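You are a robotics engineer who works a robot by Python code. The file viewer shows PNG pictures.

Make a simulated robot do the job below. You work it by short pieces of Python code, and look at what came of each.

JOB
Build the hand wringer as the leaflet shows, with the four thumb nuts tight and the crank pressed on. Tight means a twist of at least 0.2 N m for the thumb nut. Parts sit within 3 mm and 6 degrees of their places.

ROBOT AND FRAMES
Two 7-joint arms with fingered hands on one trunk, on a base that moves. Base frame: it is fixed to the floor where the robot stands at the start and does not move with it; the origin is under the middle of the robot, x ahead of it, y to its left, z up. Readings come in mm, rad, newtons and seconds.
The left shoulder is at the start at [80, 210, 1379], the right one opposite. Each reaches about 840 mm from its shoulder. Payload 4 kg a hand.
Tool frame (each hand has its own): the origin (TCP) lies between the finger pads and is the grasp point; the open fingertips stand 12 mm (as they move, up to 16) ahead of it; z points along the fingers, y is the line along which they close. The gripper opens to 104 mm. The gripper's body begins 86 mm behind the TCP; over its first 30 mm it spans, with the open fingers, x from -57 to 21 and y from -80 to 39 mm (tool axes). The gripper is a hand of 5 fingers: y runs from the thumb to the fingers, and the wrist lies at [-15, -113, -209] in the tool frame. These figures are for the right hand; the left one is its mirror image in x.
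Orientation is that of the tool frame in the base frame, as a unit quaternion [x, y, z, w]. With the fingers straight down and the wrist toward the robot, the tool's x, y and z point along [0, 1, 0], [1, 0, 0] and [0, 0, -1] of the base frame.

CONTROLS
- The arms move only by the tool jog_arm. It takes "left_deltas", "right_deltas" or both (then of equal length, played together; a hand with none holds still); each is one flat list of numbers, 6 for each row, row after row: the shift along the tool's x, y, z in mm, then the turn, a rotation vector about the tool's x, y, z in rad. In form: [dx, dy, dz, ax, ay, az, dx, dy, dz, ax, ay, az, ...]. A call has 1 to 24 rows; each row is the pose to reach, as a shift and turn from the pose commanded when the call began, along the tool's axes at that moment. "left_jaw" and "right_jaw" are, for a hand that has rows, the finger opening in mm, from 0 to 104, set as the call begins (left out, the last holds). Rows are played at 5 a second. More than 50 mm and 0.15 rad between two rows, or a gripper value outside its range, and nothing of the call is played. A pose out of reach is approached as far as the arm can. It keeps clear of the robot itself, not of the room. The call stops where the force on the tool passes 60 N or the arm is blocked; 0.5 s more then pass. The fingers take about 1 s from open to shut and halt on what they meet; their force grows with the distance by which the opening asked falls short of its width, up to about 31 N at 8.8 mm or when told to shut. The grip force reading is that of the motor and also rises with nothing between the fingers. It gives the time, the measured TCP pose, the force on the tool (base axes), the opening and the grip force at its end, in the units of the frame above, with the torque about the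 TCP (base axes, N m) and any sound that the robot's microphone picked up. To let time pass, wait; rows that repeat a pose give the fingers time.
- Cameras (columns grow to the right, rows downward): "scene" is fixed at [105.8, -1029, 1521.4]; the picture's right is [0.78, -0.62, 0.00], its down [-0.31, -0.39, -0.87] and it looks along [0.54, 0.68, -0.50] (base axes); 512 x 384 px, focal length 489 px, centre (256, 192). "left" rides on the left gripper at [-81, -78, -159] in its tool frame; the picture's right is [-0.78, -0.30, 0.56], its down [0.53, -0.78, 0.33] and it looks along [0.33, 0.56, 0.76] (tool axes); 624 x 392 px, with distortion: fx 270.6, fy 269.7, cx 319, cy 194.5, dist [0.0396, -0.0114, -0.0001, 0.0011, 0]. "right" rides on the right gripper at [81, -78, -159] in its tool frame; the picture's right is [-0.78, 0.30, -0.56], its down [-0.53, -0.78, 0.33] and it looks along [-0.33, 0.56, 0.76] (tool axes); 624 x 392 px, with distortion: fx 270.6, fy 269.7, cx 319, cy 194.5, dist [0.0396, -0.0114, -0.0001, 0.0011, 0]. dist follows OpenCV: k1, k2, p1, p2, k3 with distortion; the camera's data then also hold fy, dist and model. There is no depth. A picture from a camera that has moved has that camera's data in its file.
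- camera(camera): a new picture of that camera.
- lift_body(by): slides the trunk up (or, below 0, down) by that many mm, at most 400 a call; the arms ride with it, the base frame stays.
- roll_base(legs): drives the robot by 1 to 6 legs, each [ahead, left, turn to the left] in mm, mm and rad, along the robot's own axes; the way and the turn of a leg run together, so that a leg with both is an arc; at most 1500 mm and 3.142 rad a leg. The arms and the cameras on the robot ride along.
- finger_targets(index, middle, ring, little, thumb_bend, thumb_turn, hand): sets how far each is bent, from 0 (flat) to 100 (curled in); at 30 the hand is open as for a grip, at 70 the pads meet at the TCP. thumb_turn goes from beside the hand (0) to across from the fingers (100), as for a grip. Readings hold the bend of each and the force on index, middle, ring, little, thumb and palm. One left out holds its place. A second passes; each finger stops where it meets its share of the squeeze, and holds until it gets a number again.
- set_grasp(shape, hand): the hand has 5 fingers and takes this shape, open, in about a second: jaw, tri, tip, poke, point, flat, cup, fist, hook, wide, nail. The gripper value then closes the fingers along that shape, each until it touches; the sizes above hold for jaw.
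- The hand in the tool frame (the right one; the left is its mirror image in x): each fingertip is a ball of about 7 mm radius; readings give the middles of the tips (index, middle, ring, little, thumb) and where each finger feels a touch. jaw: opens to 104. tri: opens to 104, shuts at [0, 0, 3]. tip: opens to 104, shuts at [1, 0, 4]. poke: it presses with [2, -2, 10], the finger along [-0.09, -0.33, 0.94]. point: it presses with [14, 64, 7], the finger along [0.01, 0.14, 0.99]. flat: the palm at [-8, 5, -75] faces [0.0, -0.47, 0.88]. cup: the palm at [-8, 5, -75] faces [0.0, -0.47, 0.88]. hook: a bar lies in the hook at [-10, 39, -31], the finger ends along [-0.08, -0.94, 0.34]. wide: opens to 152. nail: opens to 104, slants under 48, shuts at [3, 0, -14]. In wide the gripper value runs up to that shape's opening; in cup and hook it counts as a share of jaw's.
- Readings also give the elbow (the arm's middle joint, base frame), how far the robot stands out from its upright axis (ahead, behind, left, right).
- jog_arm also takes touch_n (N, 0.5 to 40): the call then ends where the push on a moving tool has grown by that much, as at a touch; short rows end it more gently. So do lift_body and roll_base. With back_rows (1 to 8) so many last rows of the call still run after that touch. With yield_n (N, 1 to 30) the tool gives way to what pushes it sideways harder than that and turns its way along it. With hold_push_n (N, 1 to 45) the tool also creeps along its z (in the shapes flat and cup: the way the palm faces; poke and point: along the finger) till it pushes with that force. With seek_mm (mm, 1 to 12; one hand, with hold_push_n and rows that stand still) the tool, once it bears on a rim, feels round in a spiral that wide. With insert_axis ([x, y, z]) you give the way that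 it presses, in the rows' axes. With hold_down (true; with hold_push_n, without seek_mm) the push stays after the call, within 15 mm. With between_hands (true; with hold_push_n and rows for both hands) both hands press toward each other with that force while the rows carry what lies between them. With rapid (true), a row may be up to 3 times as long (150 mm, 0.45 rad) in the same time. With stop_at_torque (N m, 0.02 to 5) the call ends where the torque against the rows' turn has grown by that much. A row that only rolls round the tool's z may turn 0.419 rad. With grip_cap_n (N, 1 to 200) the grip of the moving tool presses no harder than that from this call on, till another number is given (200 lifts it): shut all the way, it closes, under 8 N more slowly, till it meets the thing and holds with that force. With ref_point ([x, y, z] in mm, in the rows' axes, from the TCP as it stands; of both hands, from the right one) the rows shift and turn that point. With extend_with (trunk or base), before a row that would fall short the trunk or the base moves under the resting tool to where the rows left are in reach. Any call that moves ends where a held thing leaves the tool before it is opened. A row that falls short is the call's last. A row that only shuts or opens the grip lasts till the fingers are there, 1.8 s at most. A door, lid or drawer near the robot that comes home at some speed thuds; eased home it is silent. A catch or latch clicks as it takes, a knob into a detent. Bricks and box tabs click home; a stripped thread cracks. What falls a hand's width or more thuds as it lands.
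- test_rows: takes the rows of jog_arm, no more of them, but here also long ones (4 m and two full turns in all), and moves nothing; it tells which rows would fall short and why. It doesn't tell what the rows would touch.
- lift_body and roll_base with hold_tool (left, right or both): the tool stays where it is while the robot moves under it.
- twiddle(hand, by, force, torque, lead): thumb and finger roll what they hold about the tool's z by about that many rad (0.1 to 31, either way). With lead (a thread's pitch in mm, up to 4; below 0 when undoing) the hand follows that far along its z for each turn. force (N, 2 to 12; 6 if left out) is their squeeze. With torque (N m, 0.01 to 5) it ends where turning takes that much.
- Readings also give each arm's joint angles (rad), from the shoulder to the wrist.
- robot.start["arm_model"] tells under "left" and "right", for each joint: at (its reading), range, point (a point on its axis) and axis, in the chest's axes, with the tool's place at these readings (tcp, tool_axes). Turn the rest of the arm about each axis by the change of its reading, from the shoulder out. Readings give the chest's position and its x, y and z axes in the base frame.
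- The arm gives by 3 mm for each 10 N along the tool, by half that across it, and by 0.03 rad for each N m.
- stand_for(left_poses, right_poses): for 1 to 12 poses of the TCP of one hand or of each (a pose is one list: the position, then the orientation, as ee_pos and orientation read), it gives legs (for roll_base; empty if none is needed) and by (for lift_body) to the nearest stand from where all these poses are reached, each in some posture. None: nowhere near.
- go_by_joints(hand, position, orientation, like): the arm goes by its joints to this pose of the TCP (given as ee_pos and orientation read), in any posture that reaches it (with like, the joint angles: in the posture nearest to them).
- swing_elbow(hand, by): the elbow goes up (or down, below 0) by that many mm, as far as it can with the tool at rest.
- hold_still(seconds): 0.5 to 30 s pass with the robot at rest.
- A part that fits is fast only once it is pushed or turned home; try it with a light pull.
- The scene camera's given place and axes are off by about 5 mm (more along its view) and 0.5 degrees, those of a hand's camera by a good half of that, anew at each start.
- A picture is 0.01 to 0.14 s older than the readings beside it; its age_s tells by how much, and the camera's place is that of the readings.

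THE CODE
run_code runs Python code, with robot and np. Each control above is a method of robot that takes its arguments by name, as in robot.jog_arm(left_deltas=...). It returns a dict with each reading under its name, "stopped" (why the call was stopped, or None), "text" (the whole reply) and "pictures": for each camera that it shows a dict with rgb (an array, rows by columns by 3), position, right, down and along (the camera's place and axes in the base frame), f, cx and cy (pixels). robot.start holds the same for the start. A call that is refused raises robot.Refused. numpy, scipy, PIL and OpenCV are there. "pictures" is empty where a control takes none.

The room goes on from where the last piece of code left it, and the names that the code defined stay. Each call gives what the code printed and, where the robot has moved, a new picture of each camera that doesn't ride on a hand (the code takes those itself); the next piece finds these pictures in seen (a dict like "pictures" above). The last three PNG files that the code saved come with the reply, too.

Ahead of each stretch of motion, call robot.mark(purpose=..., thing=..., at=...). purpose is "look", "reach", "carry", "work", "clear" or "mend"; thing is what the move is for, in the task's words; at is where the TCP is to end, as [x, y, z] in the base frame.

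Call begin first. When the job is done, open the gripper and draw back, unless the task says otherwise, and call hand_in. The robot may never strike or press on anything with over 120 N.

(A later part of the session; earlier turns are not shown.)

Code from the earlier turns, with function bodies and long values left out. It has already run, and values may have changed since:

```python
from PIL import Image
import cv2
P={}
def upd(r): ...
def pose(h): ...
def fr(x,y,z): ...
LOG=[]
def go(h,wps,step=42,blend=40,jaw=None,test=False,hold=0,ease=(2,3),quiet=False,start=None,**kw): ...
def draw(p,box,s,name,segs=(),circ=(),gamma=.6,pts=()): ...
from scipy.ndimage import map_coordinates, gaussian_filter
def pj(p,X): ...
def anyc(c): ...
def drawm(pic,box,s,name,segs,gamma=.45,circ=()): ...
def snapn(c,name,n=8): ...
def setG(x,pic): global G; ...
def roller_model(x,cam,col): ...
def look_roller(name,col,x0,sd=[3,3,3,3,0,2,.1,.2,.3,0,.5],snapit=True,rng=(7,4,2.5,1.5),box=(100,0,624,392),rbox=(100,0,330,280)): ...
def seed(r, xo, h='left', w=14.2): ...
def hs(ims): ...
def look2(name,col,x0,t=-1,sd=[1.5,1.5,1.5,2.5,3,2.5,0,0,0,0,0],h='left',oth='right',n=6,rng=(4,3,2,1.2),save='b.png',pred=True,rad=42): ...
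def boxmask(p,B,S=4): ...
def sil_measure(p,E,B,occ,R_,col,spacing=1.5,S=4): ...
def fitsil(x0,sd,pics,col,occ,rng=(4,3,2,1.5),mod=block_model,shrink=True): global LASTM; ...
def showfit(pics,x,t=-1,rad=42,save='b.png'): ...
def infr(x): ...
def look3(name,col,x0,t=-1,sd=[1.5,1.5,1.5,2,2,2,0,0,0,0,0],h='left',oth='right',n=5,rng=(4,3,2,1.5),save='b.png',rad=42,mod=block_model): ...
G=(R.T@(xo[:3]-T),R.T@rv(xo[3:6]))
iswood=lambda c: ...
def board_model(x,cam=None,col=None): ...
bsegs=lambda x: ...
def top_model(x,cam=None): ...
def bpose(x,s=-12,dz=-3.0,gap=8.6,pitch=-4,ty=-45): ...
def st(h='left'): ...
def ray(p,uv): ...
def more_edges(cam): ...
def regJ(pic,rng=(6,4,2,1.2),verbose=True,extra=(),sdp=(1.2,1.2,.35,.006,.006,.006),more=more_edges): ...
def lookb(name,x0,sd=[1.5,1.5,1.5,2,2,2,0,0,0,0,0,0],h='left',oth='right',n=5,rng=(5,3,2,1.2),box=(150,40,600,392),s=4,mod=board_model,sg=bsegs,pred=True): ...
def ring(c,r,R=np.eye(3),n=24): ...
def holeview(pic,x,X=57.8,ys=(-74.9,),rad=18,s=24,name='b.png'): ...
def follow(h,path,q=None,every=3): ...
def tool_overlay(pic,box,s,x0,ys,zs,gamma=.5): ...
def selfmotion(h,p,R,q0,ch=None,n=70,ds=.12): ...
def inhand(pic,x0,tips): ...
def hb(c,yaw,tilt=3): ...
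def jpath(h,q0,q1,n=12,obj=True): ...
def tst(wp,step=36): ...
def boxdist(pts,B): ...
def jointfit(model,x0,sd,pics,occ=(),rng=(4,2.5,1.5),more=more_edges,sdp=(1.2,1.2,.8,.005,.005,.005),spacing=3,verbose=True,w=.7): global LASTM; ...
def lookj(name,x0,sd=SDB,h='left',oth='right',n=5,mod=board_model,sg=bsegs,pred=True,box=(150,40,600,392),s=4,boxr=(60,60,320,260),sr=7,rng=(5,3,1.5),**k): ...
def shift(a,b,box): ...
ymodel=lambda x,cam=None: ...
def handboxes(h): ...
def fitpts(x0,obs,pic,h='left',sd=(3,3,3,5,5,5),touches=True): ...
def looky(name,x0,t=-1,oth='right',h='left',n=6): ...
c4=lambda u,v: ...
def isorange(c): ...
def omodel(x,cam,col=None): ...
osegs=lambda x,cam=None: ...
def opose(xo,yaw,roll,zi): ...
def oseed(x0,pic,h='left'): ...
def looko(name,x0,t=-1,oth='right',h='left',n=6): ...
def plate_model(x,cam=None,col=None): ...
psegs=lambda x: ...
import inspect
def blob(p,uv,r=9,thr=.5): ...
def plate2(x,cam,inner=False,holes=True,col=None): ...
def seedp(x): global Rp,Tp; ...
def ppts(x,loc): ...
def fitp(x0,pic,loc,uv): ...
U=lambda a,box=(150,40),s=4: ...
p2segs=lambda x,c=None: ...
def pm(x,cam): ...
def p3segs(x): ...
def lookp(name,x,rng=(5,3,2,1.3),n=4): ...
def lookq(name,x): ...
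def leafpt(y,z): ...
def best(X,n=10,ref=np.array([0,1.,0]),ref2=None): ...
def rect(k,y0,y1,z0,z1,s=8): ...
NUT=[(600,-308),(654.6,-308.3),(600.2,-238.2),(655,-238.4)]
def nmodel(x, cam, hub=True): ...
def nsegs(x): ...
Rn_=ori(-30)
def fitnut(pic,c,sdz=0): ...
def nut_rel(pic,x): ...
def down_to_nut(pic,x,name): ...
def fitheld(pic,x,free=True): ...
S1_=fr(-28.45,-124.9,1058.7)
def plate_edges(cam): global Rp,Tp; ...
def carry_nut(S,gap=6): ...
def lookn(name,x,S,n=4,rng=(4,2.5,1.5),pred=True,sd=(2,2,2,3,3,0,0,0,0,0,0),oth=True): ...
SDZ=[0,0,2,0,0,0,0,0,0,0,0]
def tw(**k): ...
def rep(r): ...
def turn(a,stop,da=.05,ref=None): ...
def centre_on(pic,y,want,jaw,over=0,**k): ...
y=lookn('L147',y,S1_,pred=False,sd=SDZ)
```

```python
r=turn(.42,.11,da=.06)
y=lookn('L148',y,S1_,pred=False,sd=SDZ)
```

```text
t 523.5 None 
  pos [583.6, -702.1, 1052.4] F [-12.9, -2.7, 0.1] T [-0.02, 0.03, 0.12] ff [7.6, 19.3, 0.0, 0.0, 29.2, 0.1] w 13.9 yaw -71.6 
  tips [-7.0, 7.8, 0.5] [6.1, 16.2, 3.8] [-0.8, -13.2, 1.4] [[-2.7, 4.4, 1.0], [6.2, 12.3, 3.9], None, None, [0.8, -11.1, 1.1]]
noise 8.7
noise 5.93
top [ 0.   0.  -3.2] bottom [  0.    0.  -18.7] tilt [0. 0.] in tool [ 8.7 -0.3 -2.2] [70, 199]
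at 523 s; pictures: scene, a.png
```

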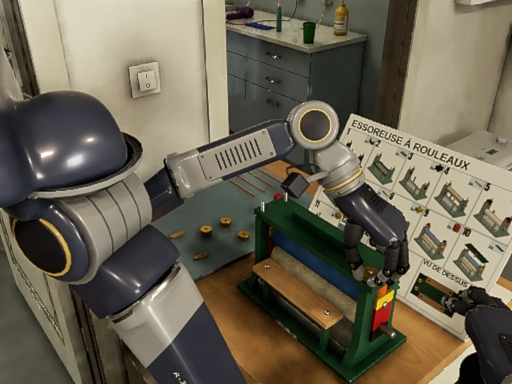

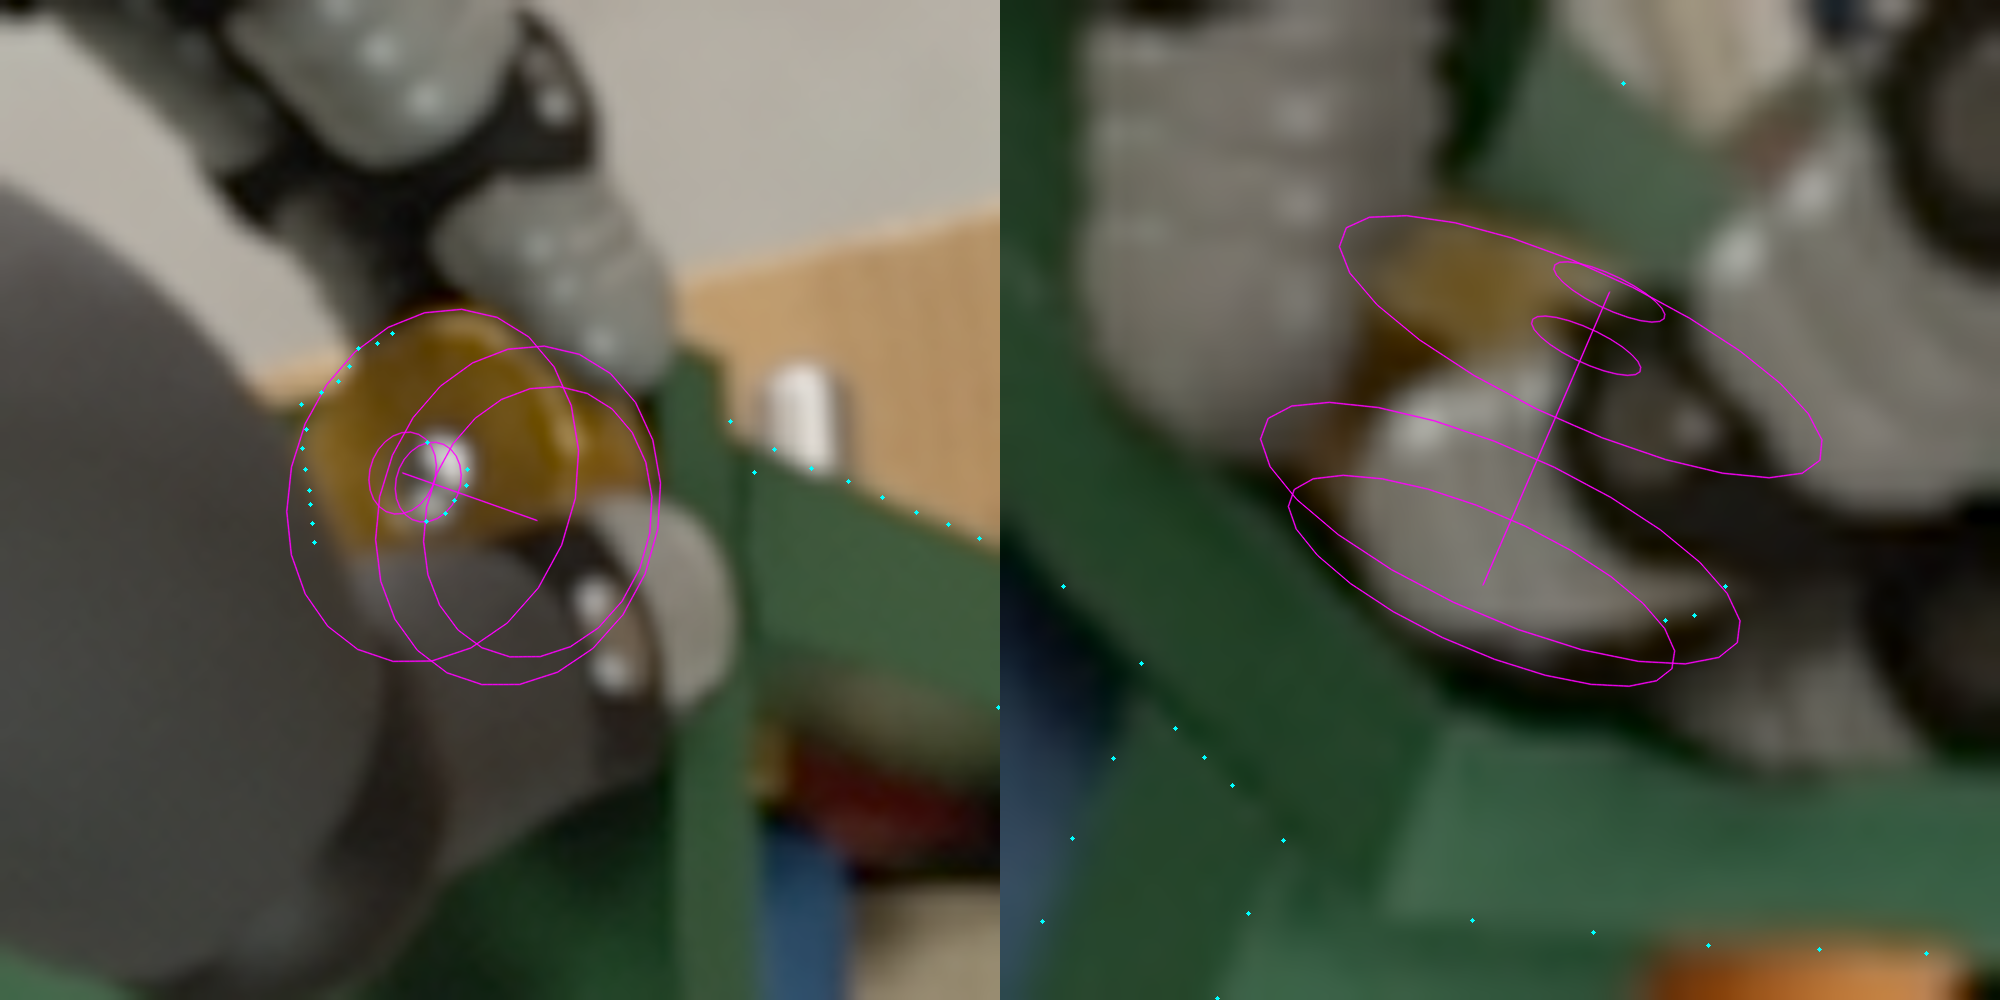

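```python
for t in LOG[-7:]:
    print([l for l in t.split('\n') if not l.startswith(('right_','trunk','robot x','stands','chest','left_shape','left_finger','left_touch','left_grip','left_bend','left_ori'))]); print()
```

```text
['clock: 512.8', 'left_ee_pos: [605.0, -691.3, 1081.8]', 'left_ft_force: [0.0, 0.2, 0.7]', 'left_wrist_torque: [0.02, 0.02, 0.01]', 'left_joint angles: [-1.311, 1.279, 0.702, 0.869, -1.051, -1.384, 0.515]', 'left_elbow: [285.8, -472.9, 1165.5]', "left joints allow a turn about the tool's z of: [1.745, -0.698]"]

['clock: 515.8', 'left_ee_pos: [591.9, -699.0, 1053.9]', 'left_ft_force: [-0.1, -0.3, 0.0]', 'left_wrist_torque: [0.03, -0.02, 0.03]', 'left_joint angles: [-1.337, 1.223, 0.698, 0.866, -1.042, -1.351, 0.565]', 'left_elbow: [276.9, -465.4, 1151.1]', "left joints allow a turn about the tool's z of: [1.92, -0.698]"]

['clock: 518.6', 'left_ee_pos: [590.6, -698.6, 1053.2]', 'left_ft_force: [-2.8, 2.3, 0.3]', 'left_wrist_torque: [0.01, 0.02, 0.09]', 'left_joint angles: [-1.346, 1.206, 0.752, 0.951, -0.939, -1.307, 0.297]', 'left_elbow: [270.6, -468.1, 1147.1]', "left joints allow a turn about the tool's z of: [1.571, -0.873]"]

['clock: 519.8', 'left_ee_pos: [592.7, -696.6, 1053.8]', 'left_ft_force: [-0.4, 3.8, 0.5]', 'left_wrist_torque: [0.03, -0.03, 0.29]', 'left_joint angles: [-1.33, 1.19, 0.775, 1.009, -0.798, -1.292, 0.044]', 'left_elbow: [277.2, -464.6, 1140.6]', "left joints allow a turn about the tool's z of: [1.396, -1.047]"]

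['clock: 520.6', 'left_ee_pos: [591.5, -697.5, 1054.1]', 'left_ft_force: [-2.2, 2.9, 0.5]', 'left_wrist_torque: [-0.01, -0.02, 0.22]', 'left_joint angles: [-1.326, 1.185, 0.778, 1.021, -0.757, -1.29, -0.028]', 'left_elbow: [275.8, -461.2, 1140.3]', "left joints allow a turn about the tool's z of: [1.396, -1.047]"]

['clock: 521.8', 'left_ee_pos: [590.7, -698.4, 1053.7]', 'left_ft_force: [-3.5, 0.0, 1.4]', 'left_wrist_torque: [0.01, -0.04, 0.25]', 'left_joint angles: [-1.306, 1.192, 0.812, 1.026, -0.658, -1.297, -0.229]', 'left_elbow: [281.6, -461.8, 1141.6]', "left joints allow a turn about the tool's z of: [1.222, -1.222]"]

['clock: 523.5', 'left_ee_pos: [583.6, -702.1, 1052.4]', 'left_ft_force: [-12.9, -2.7, 0.1]', 'left_wrist_torque: [-0.02, 0.03, 0.12]', 'left_joint angles: [-1.197, 1.227, 0.827, 0.948, -0.398, -1.4, -0.696]', 'left_elbow: [313.1, -460.5, 1155.7]', "left joints allow a turn about the tool's z of: [0.873, -1.745]"]
at 523 s; pictures: none, as the robot has not moved
```

```python
def topview(k,S,z,s=12,w=20):
    g=np.arange(-w,w,1/s); X=np.stack([S[0]-g[:,None]+0*g[None,:],S[1]-g[None,:]+0*g[:,None],np.full((len(g),len(g)),z)],-1)
    uv=pj(P[k],X.reshape(-1,3)).reshape(len(g),len(g),2).astype(np.float32); a=np.clip(cv2.remap(P[k]['rgb'].astype(np.float32),uv[...,0],uv[...,1],cv2.INTER_CUBIC),0,255); return (255*(a/255)**.7).astype(np.uint8)
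def phase(k,S,z):
    th=np.radians(np.arange(0,360,2.)); rr=np.arange(10.5,15.5,.05); X=np.stack([S[0]+rr[None]*np.cos(th[:,None]),S[1]+rr[None]*np.sin(th[:,None]),np.full((len(th),len(rr)),z)],-1)
    uv=pj(P[k],X.reshape(-1,3)); im=P[k]['rgb'].astype(float); v=map_coordinates(im[...,0]-im[...,2],[uv[:,1],uv[:,0]],order=3).reshape(len(th),-1)
    g=-(v[:,10:]-v[:,:-10]); j=g.argmax(1); w=np.clip(g-.6*g.max(1,keepdims=True),0,None); r=(w*rr[5:-5]).sum(1)/np.maximum(w.sum(1),1e-6)
    c=P[k]['position']-S; ca=np.arctan2(c[1],c[0]); ok=(np.cos(th-ca)<.1)&(g.max(1)>8)&(abs(r-12.7)<1.3)
    for _ in range(2):
        A=np.c_[np.ones(len(th)),np.cos(th),np.sin(th),np.cos(2*th),np.sin(2*th),np.cos(12*th),np.sin(12*th)]; co=np.linalg.lstsq(A[ok],r[ok],rcond=None)[0]; e=r-A@co; ok&=abs(e)<2.5*e[ok].std()
    return round(np.degrees(np.arctan2(co[6],co[5]))/12%30,1),round(np.hypot(co[5],co[6]),2),int(ok.sum()),round(e[ok].std(),2)
ks=['L140','L141','L143','L144','L145','L146','L147','L148']
for k in ks: print(k,phase(k,S1_,1056.2))
ims=[topview(k,S1_,1056.2) for k in ks]; Image.fromarray(np.vstack([np.hstack(ims[:4]),np.hstack(ims[4:])])).save('a.png')
```

```text
L140 (np.float64(16.1), np.float64(0.16), 95, np.float64(0.1))
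L141 (np.float64(14.8), np.float64(0.16), 29, np.float64(0.04))
L143 (np.float64(0.3), np.float64(0.12), 96, np.float64(0.08))
L144 (np.float64(1.9), np.float64(0.13), 96, np.float64(0.08))
L145 (np.float64(20.7), np.float64(0.12), 39, np.float64(0.09))
L146 (np.float64(29.9), np.float64(0.03), 21, np.float64(0.03))
L147 (np.float64(8.2), np.float64(0.14), 24, np.float64(0.04))
L148 (np.float64(28.4), np.float64(0.1), 23, np.float64(0.04))
at 523 s; pictures: a.png
```

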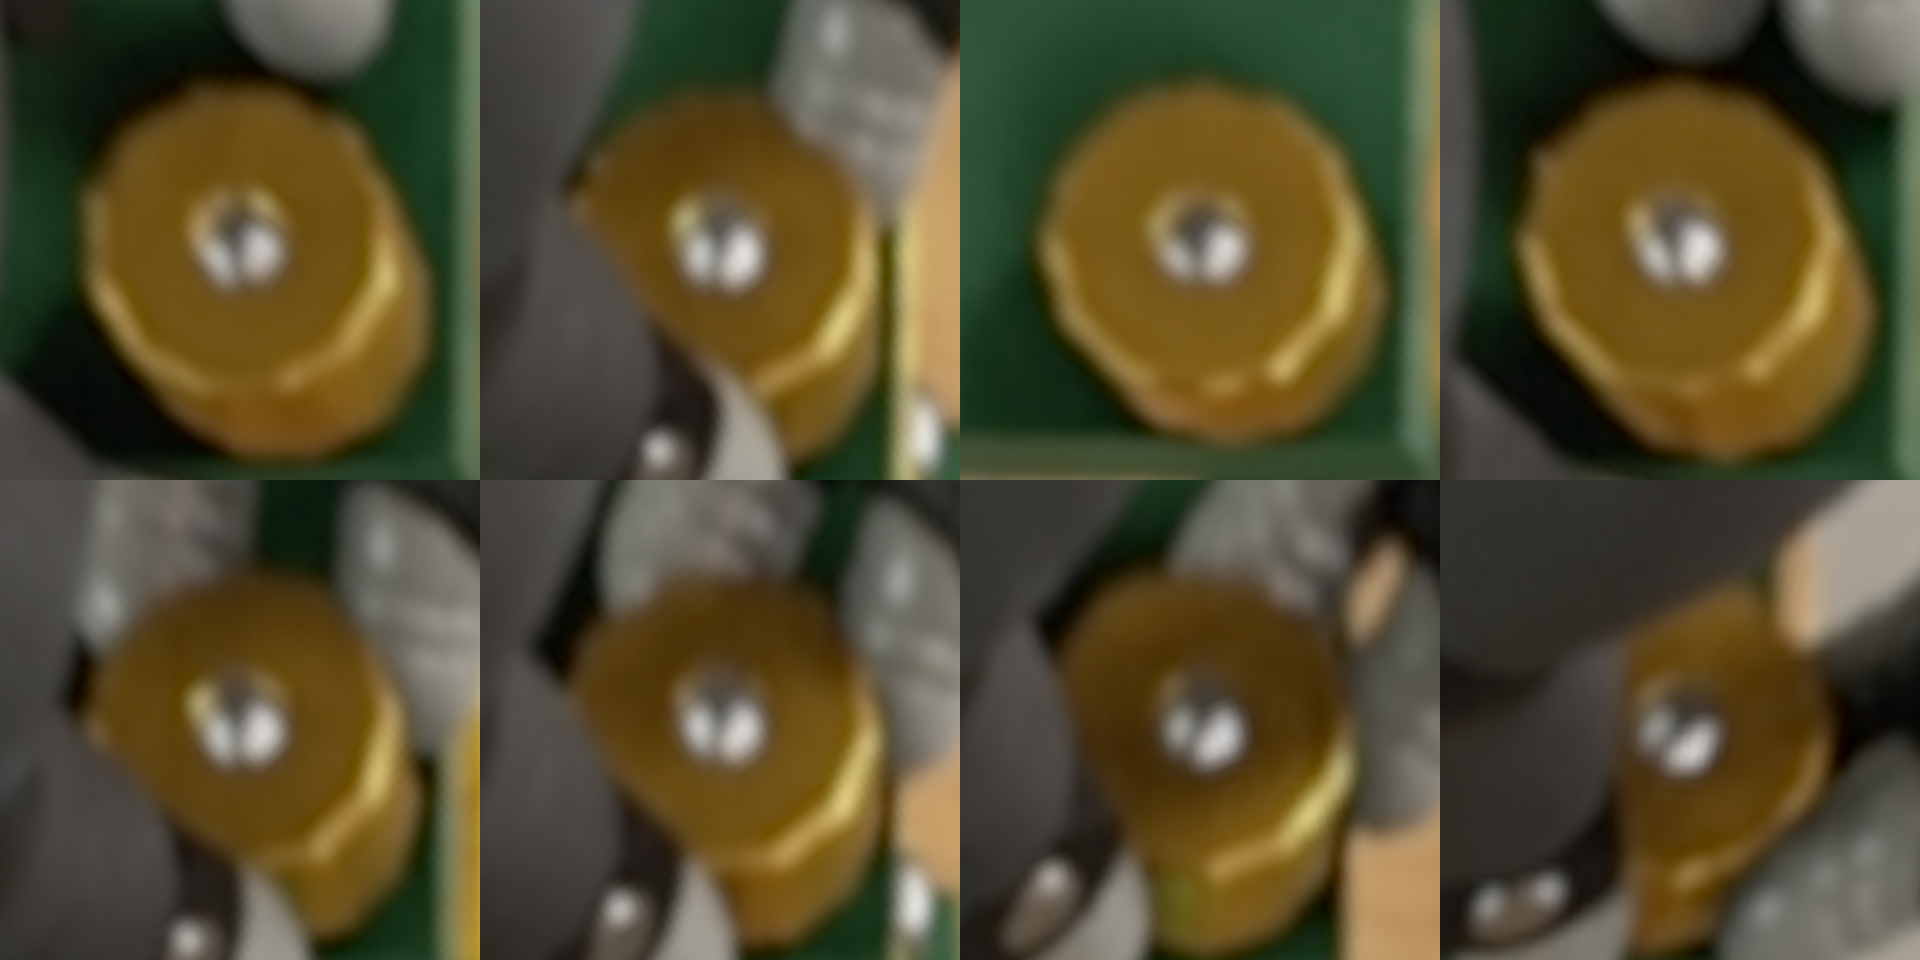

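```python
robot.mark(purpose='clear',thing='thumb nut',at=[591,-698,1105])
Tc=np.array([590.9,-698.4,1053.7]); Rc=pose('left')[1]
r=upd(robot.jog_arm(left_deltas=[0]*6,left_jaw=44)); rep(r)
def to_nut(c,start=None):
    T,R=start or pose('left')
    wp=[(T+[0,0,48],R,22)]
    if T[1]<-500: wp+=[(np.array([(T[0]+c[0])/2,-430,1112.]),Rn_,40)]
    wp+=[(np.array([c[0],max(c[1]-5,-315),1075.]),Rn_,50),(np.r_[c,935],Rn_)]
    rr=tst(wp)
    if 'every row' not in rr['text']: return None
    robot.mark(purpose='reach',thing='thumb nut',at=[round(c[0]),round(c[1]),882])
    r=go('left',wp,step=36,ease=(4,5),start=(T,R),quiet=True); rep(r); return r
if max(r['left_finger forces'])<1:
    r=to_nut(NUT[1],(Tc,Rc))
    if r:
        r=upd(robot.set_grasp(shape='tip',hand='left'))
        snapn('left','L149',4); xn=fitnut('L149',NUT[1]); print(nut_rel('L149',xn).round(1))
        drawm('L149',(240,140,440,340),8,'a.png',nsegs(xn),gamma=.6)
        snapn('right','L149r',4); draw(P['L149r'],(60,20,340,270),7,'b.png',gamma=.6)
```

```text
t 526.4 None 
  pos [584.1, -702.4, 1052.0] F [0.3, -0.1, 0.1] T [0.01, -0.02, 0.0] ff [0.0, 0.0, 0.0, 0.0, 0.0, 0.0] w 45.1 yaw -71.7 
  tips [-8.4, 28.6, 4.1] [9.3, 29.6, 3.8] [0.4, -29.6, 3.0] None
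every row is in reach
t 530.8 None 
  pos [655.0, -308.6, 935.3] F [-0.3, 0.7, -0.9] T [-0.01, 0.02, 0.01] ff [0.0, 0.0, 0.0, 0.0, 0.0, 0.0] w 45.1 yaw -30.0 
  tips [-8.4, 28.6, 4.1] [9.3, 29.6, 3.8] [0.4, -29.6, 3.0] None
noise 3.33
fit [655.55, -307.93, 883.5, 0.0, 0.0, 0.0, 10.0, 12.9, 3.0, 15.5, 9.0] sd [0.12, 0.13] {'L149': 56}
[-1.3 -0.6 51.6]
noise 3.94
at 532 s; pictures: scene, a.png, b.png
```

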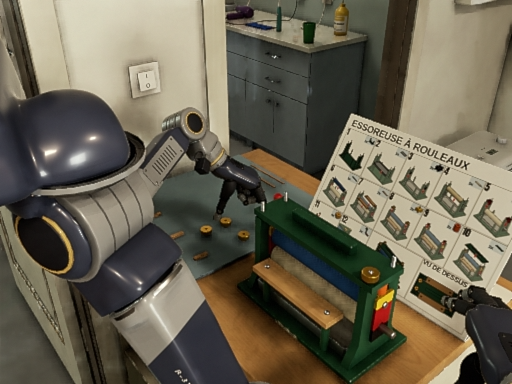

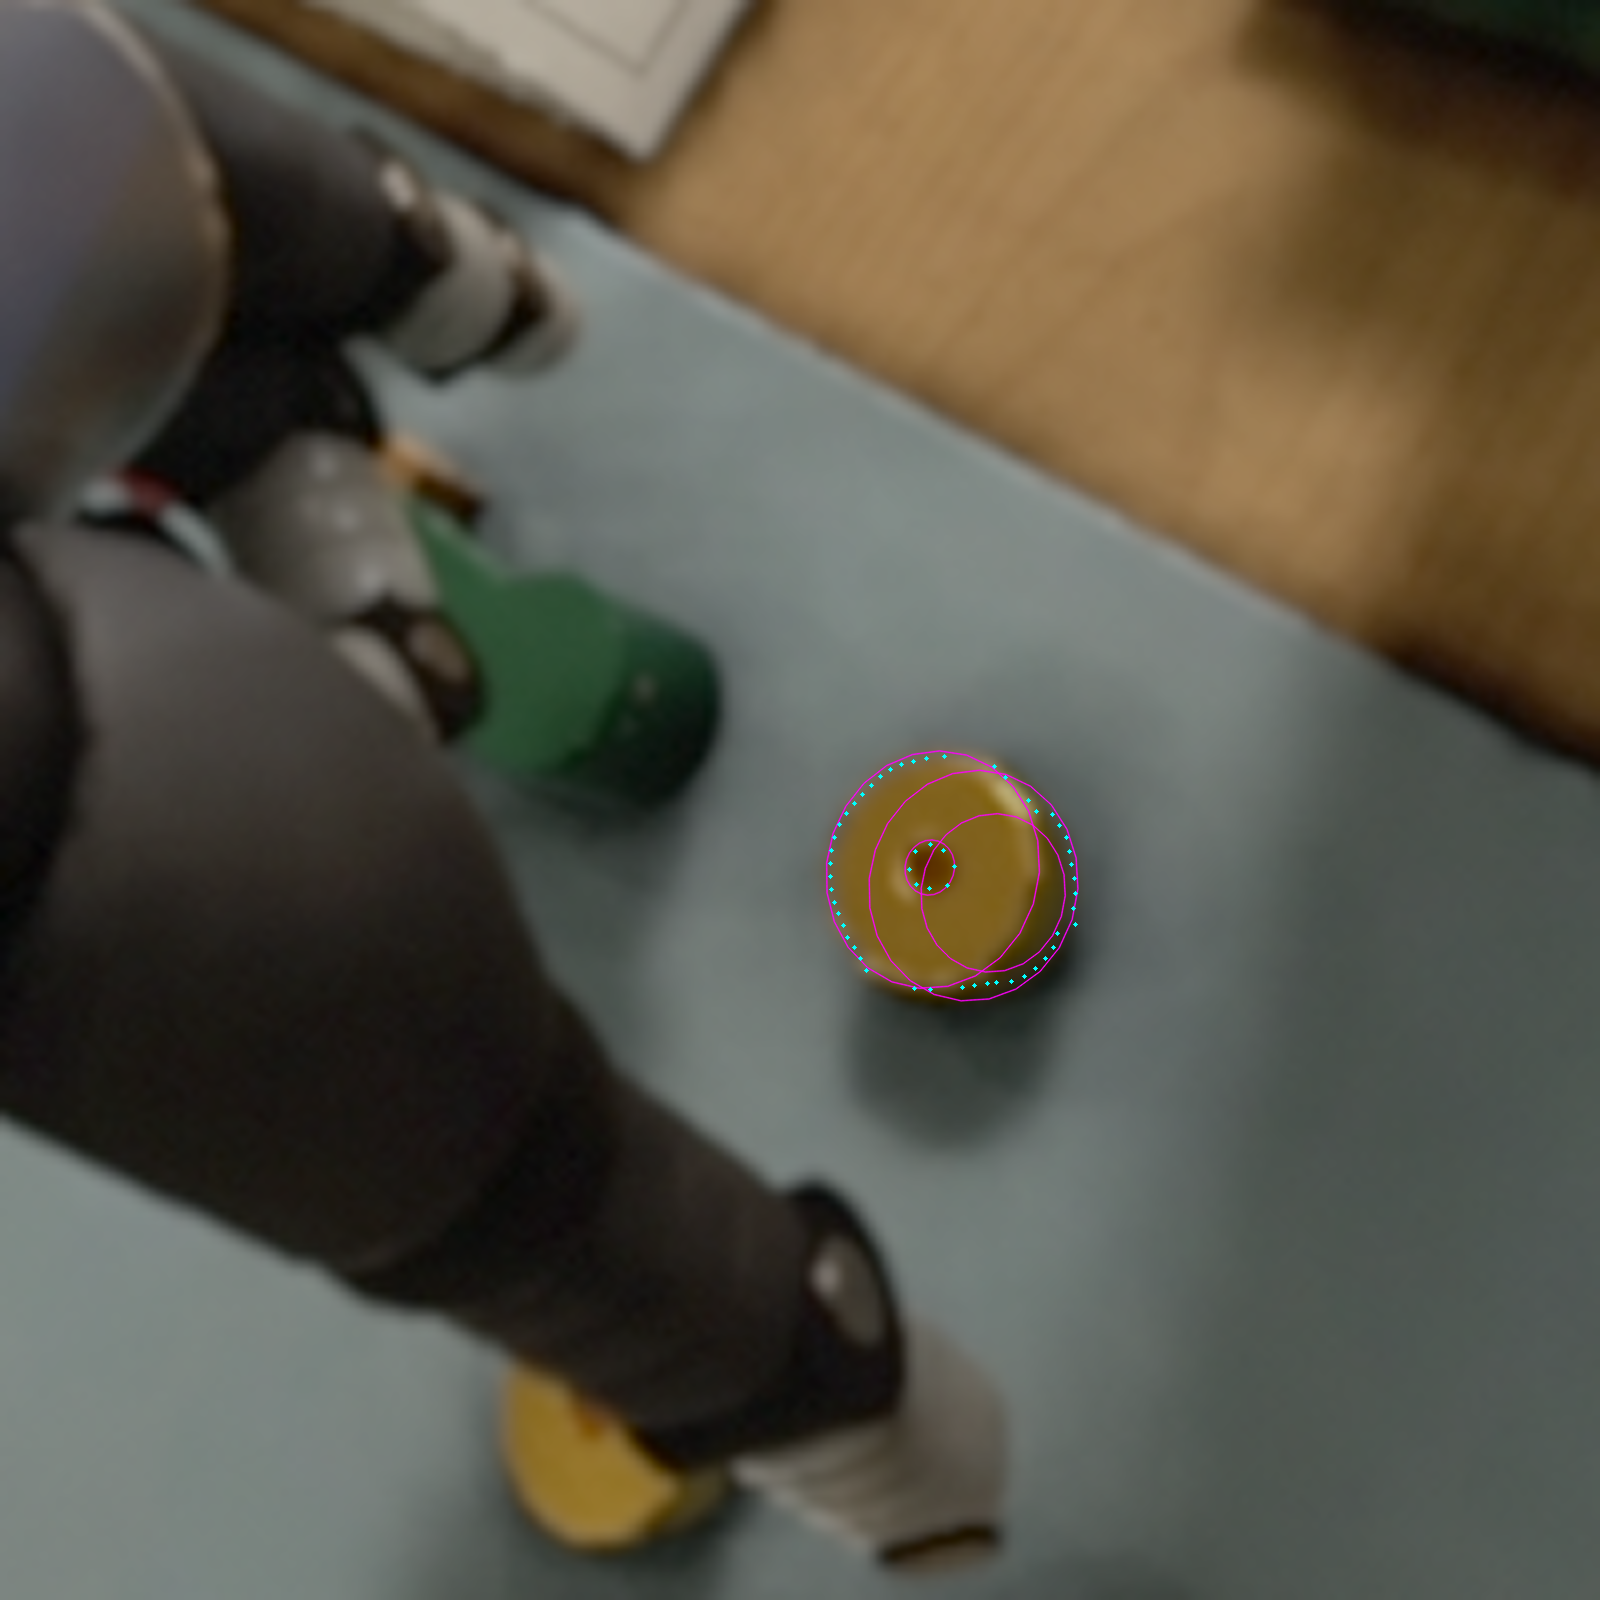

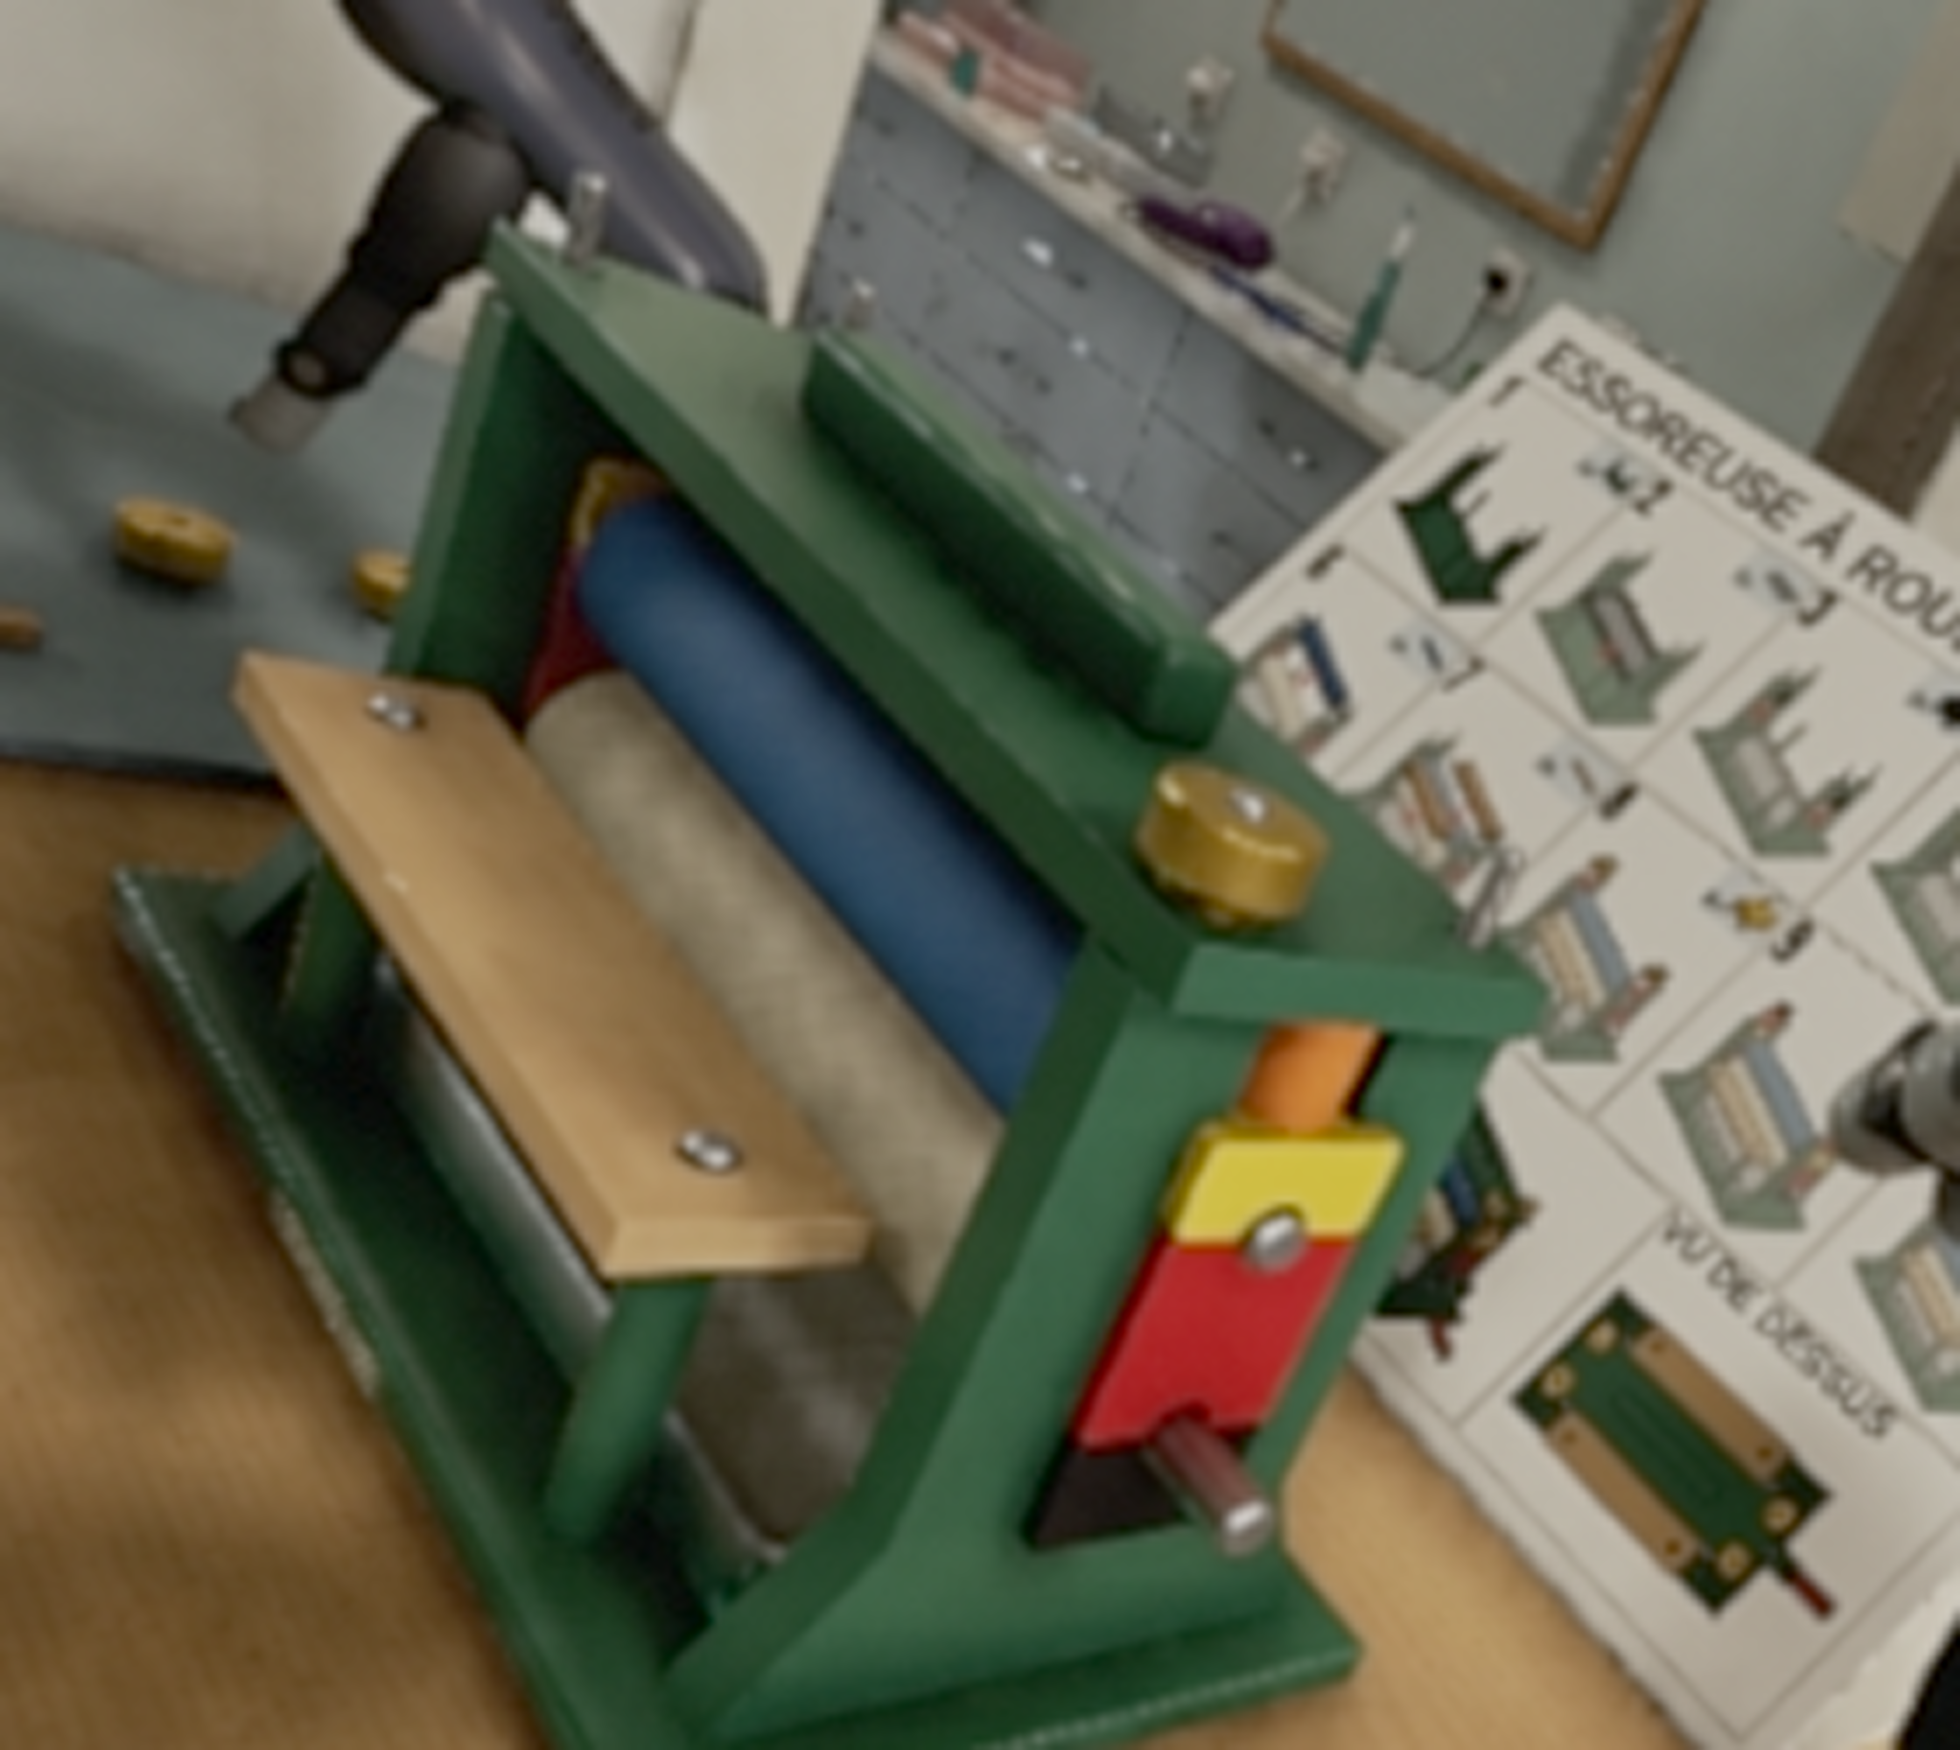

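```python
def pick_nut(pic,xn,names):
    x=xn.copy(); x[:3]-=Rn_@np.array([.5,-.7,0])
    y=down_to_nut(pic,x,names[0]); d=nut_rel(names[0],y)
    sh=[d[0]-.5,0,0] if abs(d[0]-.5)>1.2 else [0,0,0]
    if abs(d[0])>4 or abs(d[1]+.7)>4 or abs(d[2]+1.3)>2.5: print('off'); return None
    r=upd(robot.jog_arm(left_deltas=[*map(float,sh),0,0,0],left_jaw=0,grip_cap_n=9)); rep(r)
    snapn('left',names[1],4); y=fitnut(names[1],y[:2]); print('nut in tool',nut_rel(names[1],y).round(1)); setG(y,names[1])
    drawm(names[1],(260,160,420,320),8,'a.png',nsegs(y),gamma=.6); return y
y=pick_nut('L149',xn,['L150','L151'])
```

```text
t 533.6 stopped: None
  left pos [653.6, -309.6, 882.5] F [-0.2, 0.5, -0.5] T [0.01, -0.01, 0.04] w 38.2 gf 0.2 ff [0.1, 0.1, 0.0, 0.1, 0.0, 0.1] elbow [295.0, -357.0, 1021.7]
[[-0.6, 24.7, 4.4], [9.0, -3.8, -46.8], [25.5, -6.6, -55.0], [36.1, -8.7, -62.0], [-0.6, -25.6, 2.6]]
fit [656.87, -308.11, 883.5, 0.0, 0.0, 0.0, 10.0, 12.9, 3.0, 15.5, 9.0] sd [0.13, 0.14] {'L150': 66}
nut in tool [2.7 0.7 0.7]
t 534.2 None 
  pos [654.1, -309.4, 880.8] F [-1.0, -0.3, -0.5] T [0.01, -0.01, -0.02] ff [0.1, 0.1, 0.0, 0.0, 0.0, 0.0] w 30.4 yaw -30.0 
  tips [0.3, 20.4, 4.0] [9.0, -3.8, -46.8] [-0.5, -20.8, 2.8] None
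fit [654.07, -307.04, 883.5, 0.0, 0.0, 0.0, 10.0, 12.9, 3.0, 15.5, 9.0] sd [0.13, 0.12] {'L151': 53}
nut in tool [ 0.9  0.5 -1.4]
at 534 s; pictures: scene, a.png
```

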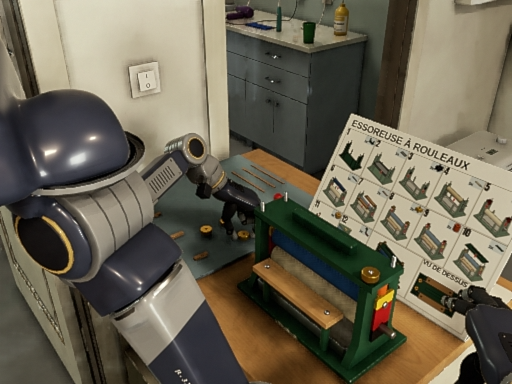

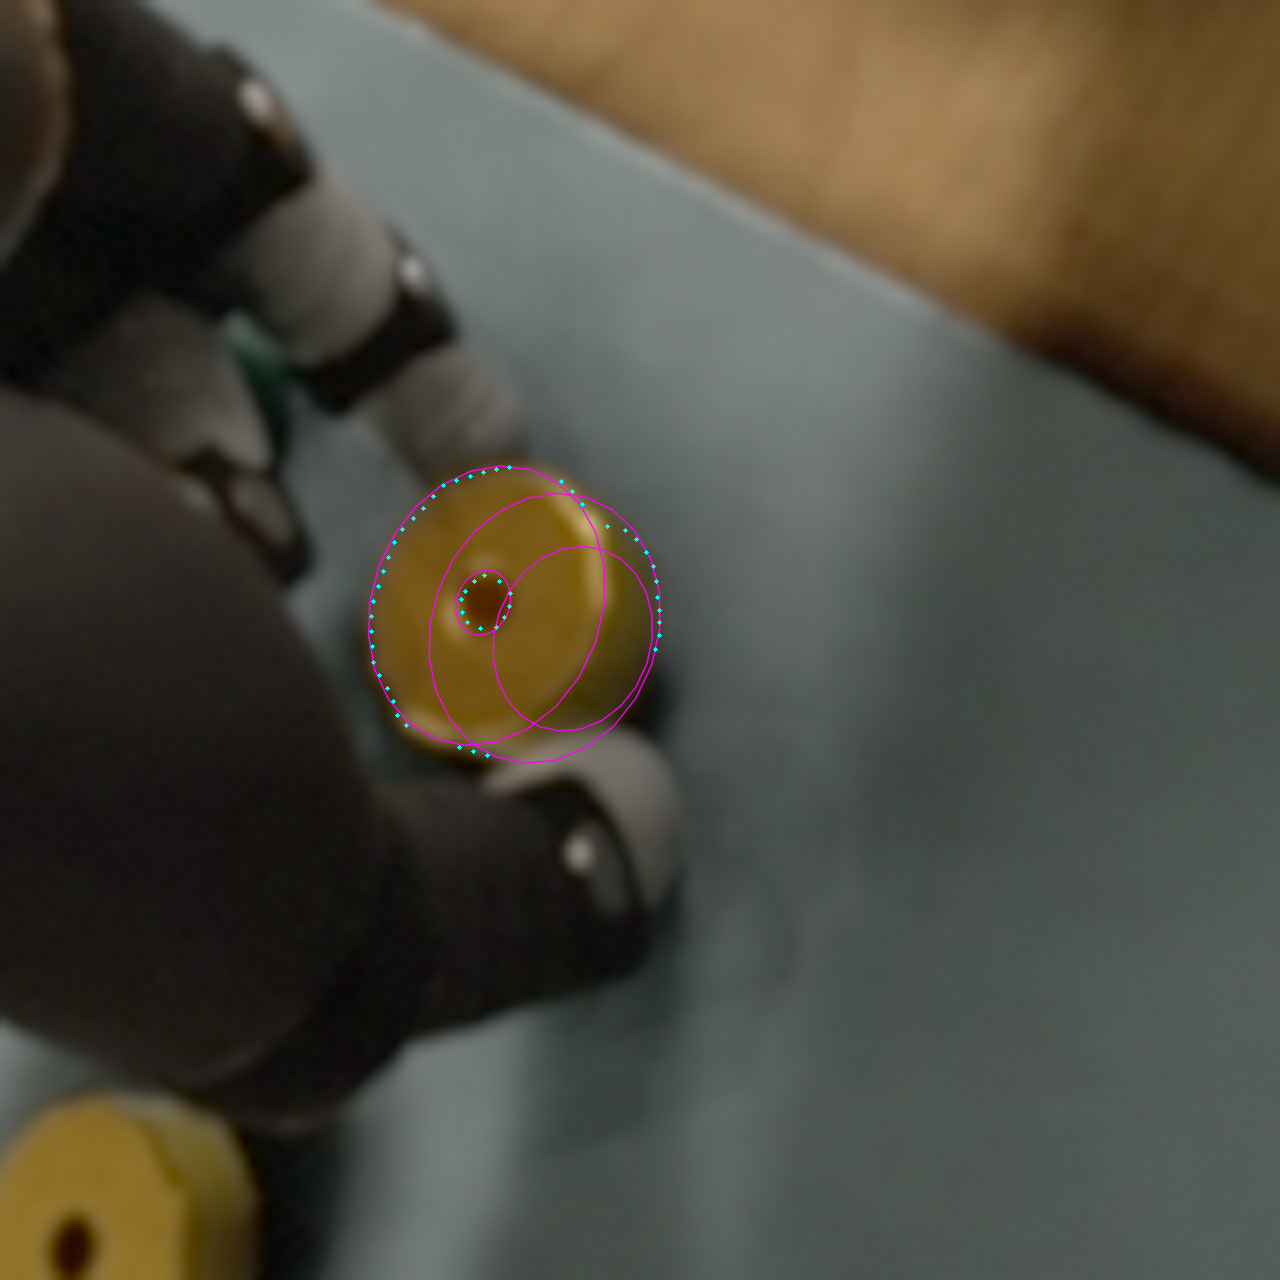

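```python
r=upd(robot.jog_arm(left_deltas=[0]*6,left_jaw=0,grip_cap_n=9)); rep(r)
snapn('left','L151',4); y=fitnut('L151',y[:2]); d=nut_rel('L151',y); print('nut in tool',d.round(1)); setG(y,'L151')
S2_=fr(28.45,-124.9,1058.7); NBOX=[(S1_-[0,0,10],np.eye(3),np.array([12,12,9.]))]
def carry_nut(S,gap=6):
    T,R=pose('left'); Th=np.r_[S[:2],S[2]+gap+15.5]-Rn_@G[0]
    wp=[(T+[0,0,40],Rn_,25),(np.array([T[0]-3,min(T[1],-290)-15,1100.]),Rn_,60)]
    if Th[1]<-500: wp+=[(np.array([Th[0],-430,1118.]),Rn_,40)]
    wp+=[(Th+[0,0,28],Rn_,22),(Th,Rn_)]
    rr=tst(wp)
    if 'every row' not in rr['text']: return None
    robot.mark(purpose='carry',thing='thumb nut',at=(S+[0,0,-1]).round().tolist())
    r=go('left',wp,step=34,ease=(3,6),quiet=True); rep(r); return r
if r['left_finger forces'][0]>5 and abs(d[0])<2.5:
    r=carry_nut(S2_)
    if r: y[6:11]=[11,13,3,15,10]; y=lookn('L152',y,S2_)
```

```text
t 535.0 None 
  pos [654.1, -309.5, 880.6] F [0.3, -0.5, -0.5] T [0.02, 0.01, 0.01] ff [6.5, 0.0, 0.1, 0.0, 6.6, 0.1] w 23.9 yaw -30.0 
  tips [-0.9, 17.0, 3.0] [9.2, -4.1, -49.3] [-0.4, -18.6, 2.0] [[-0.1, 11.8, 3.7], None, None, None, [1.8, -12.5, 3.6]]
noise 4.42
fit [653.22, -306.01, 883.5, 0.0, 0.0, 0.0, 10.0, 12.9, 3.0, 15.5, 9.0] sd [0.13, 0.15] {'L151': 47}
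nut in tool [ 1.4 -0.7 -1.5]
every row is in reach
t 540.0 None 
  pos [651.3, -699.3, 1080.1] F [-0.4, -0.8, -0.4] T [0.05, 0.01, -0.01] ff [3.1, 0.0, 0.0, 0.0, 3.1, 0.0] w 21.6 yaw -30.0 
  tips [-0.5, 18.2, 3.4] [7.4, -2.9, -57.1] [-0.4, -18.6, 2.0] [[1.6, 14.0, 4.0], None, None, None, [1.1, -13.2, 2.5]]
noise 5.0
pred [ 1.7 -0.1 23.7] [-0.3 -0. ]
top [ 2.7  2.3 22.9] bottom [2.3 2.1 7.4] tilt [-0.6  1.6] in tool [ 2.  -0.6 -1.7] [132, 234]
at 540 s; pictures: scene, a.png
```

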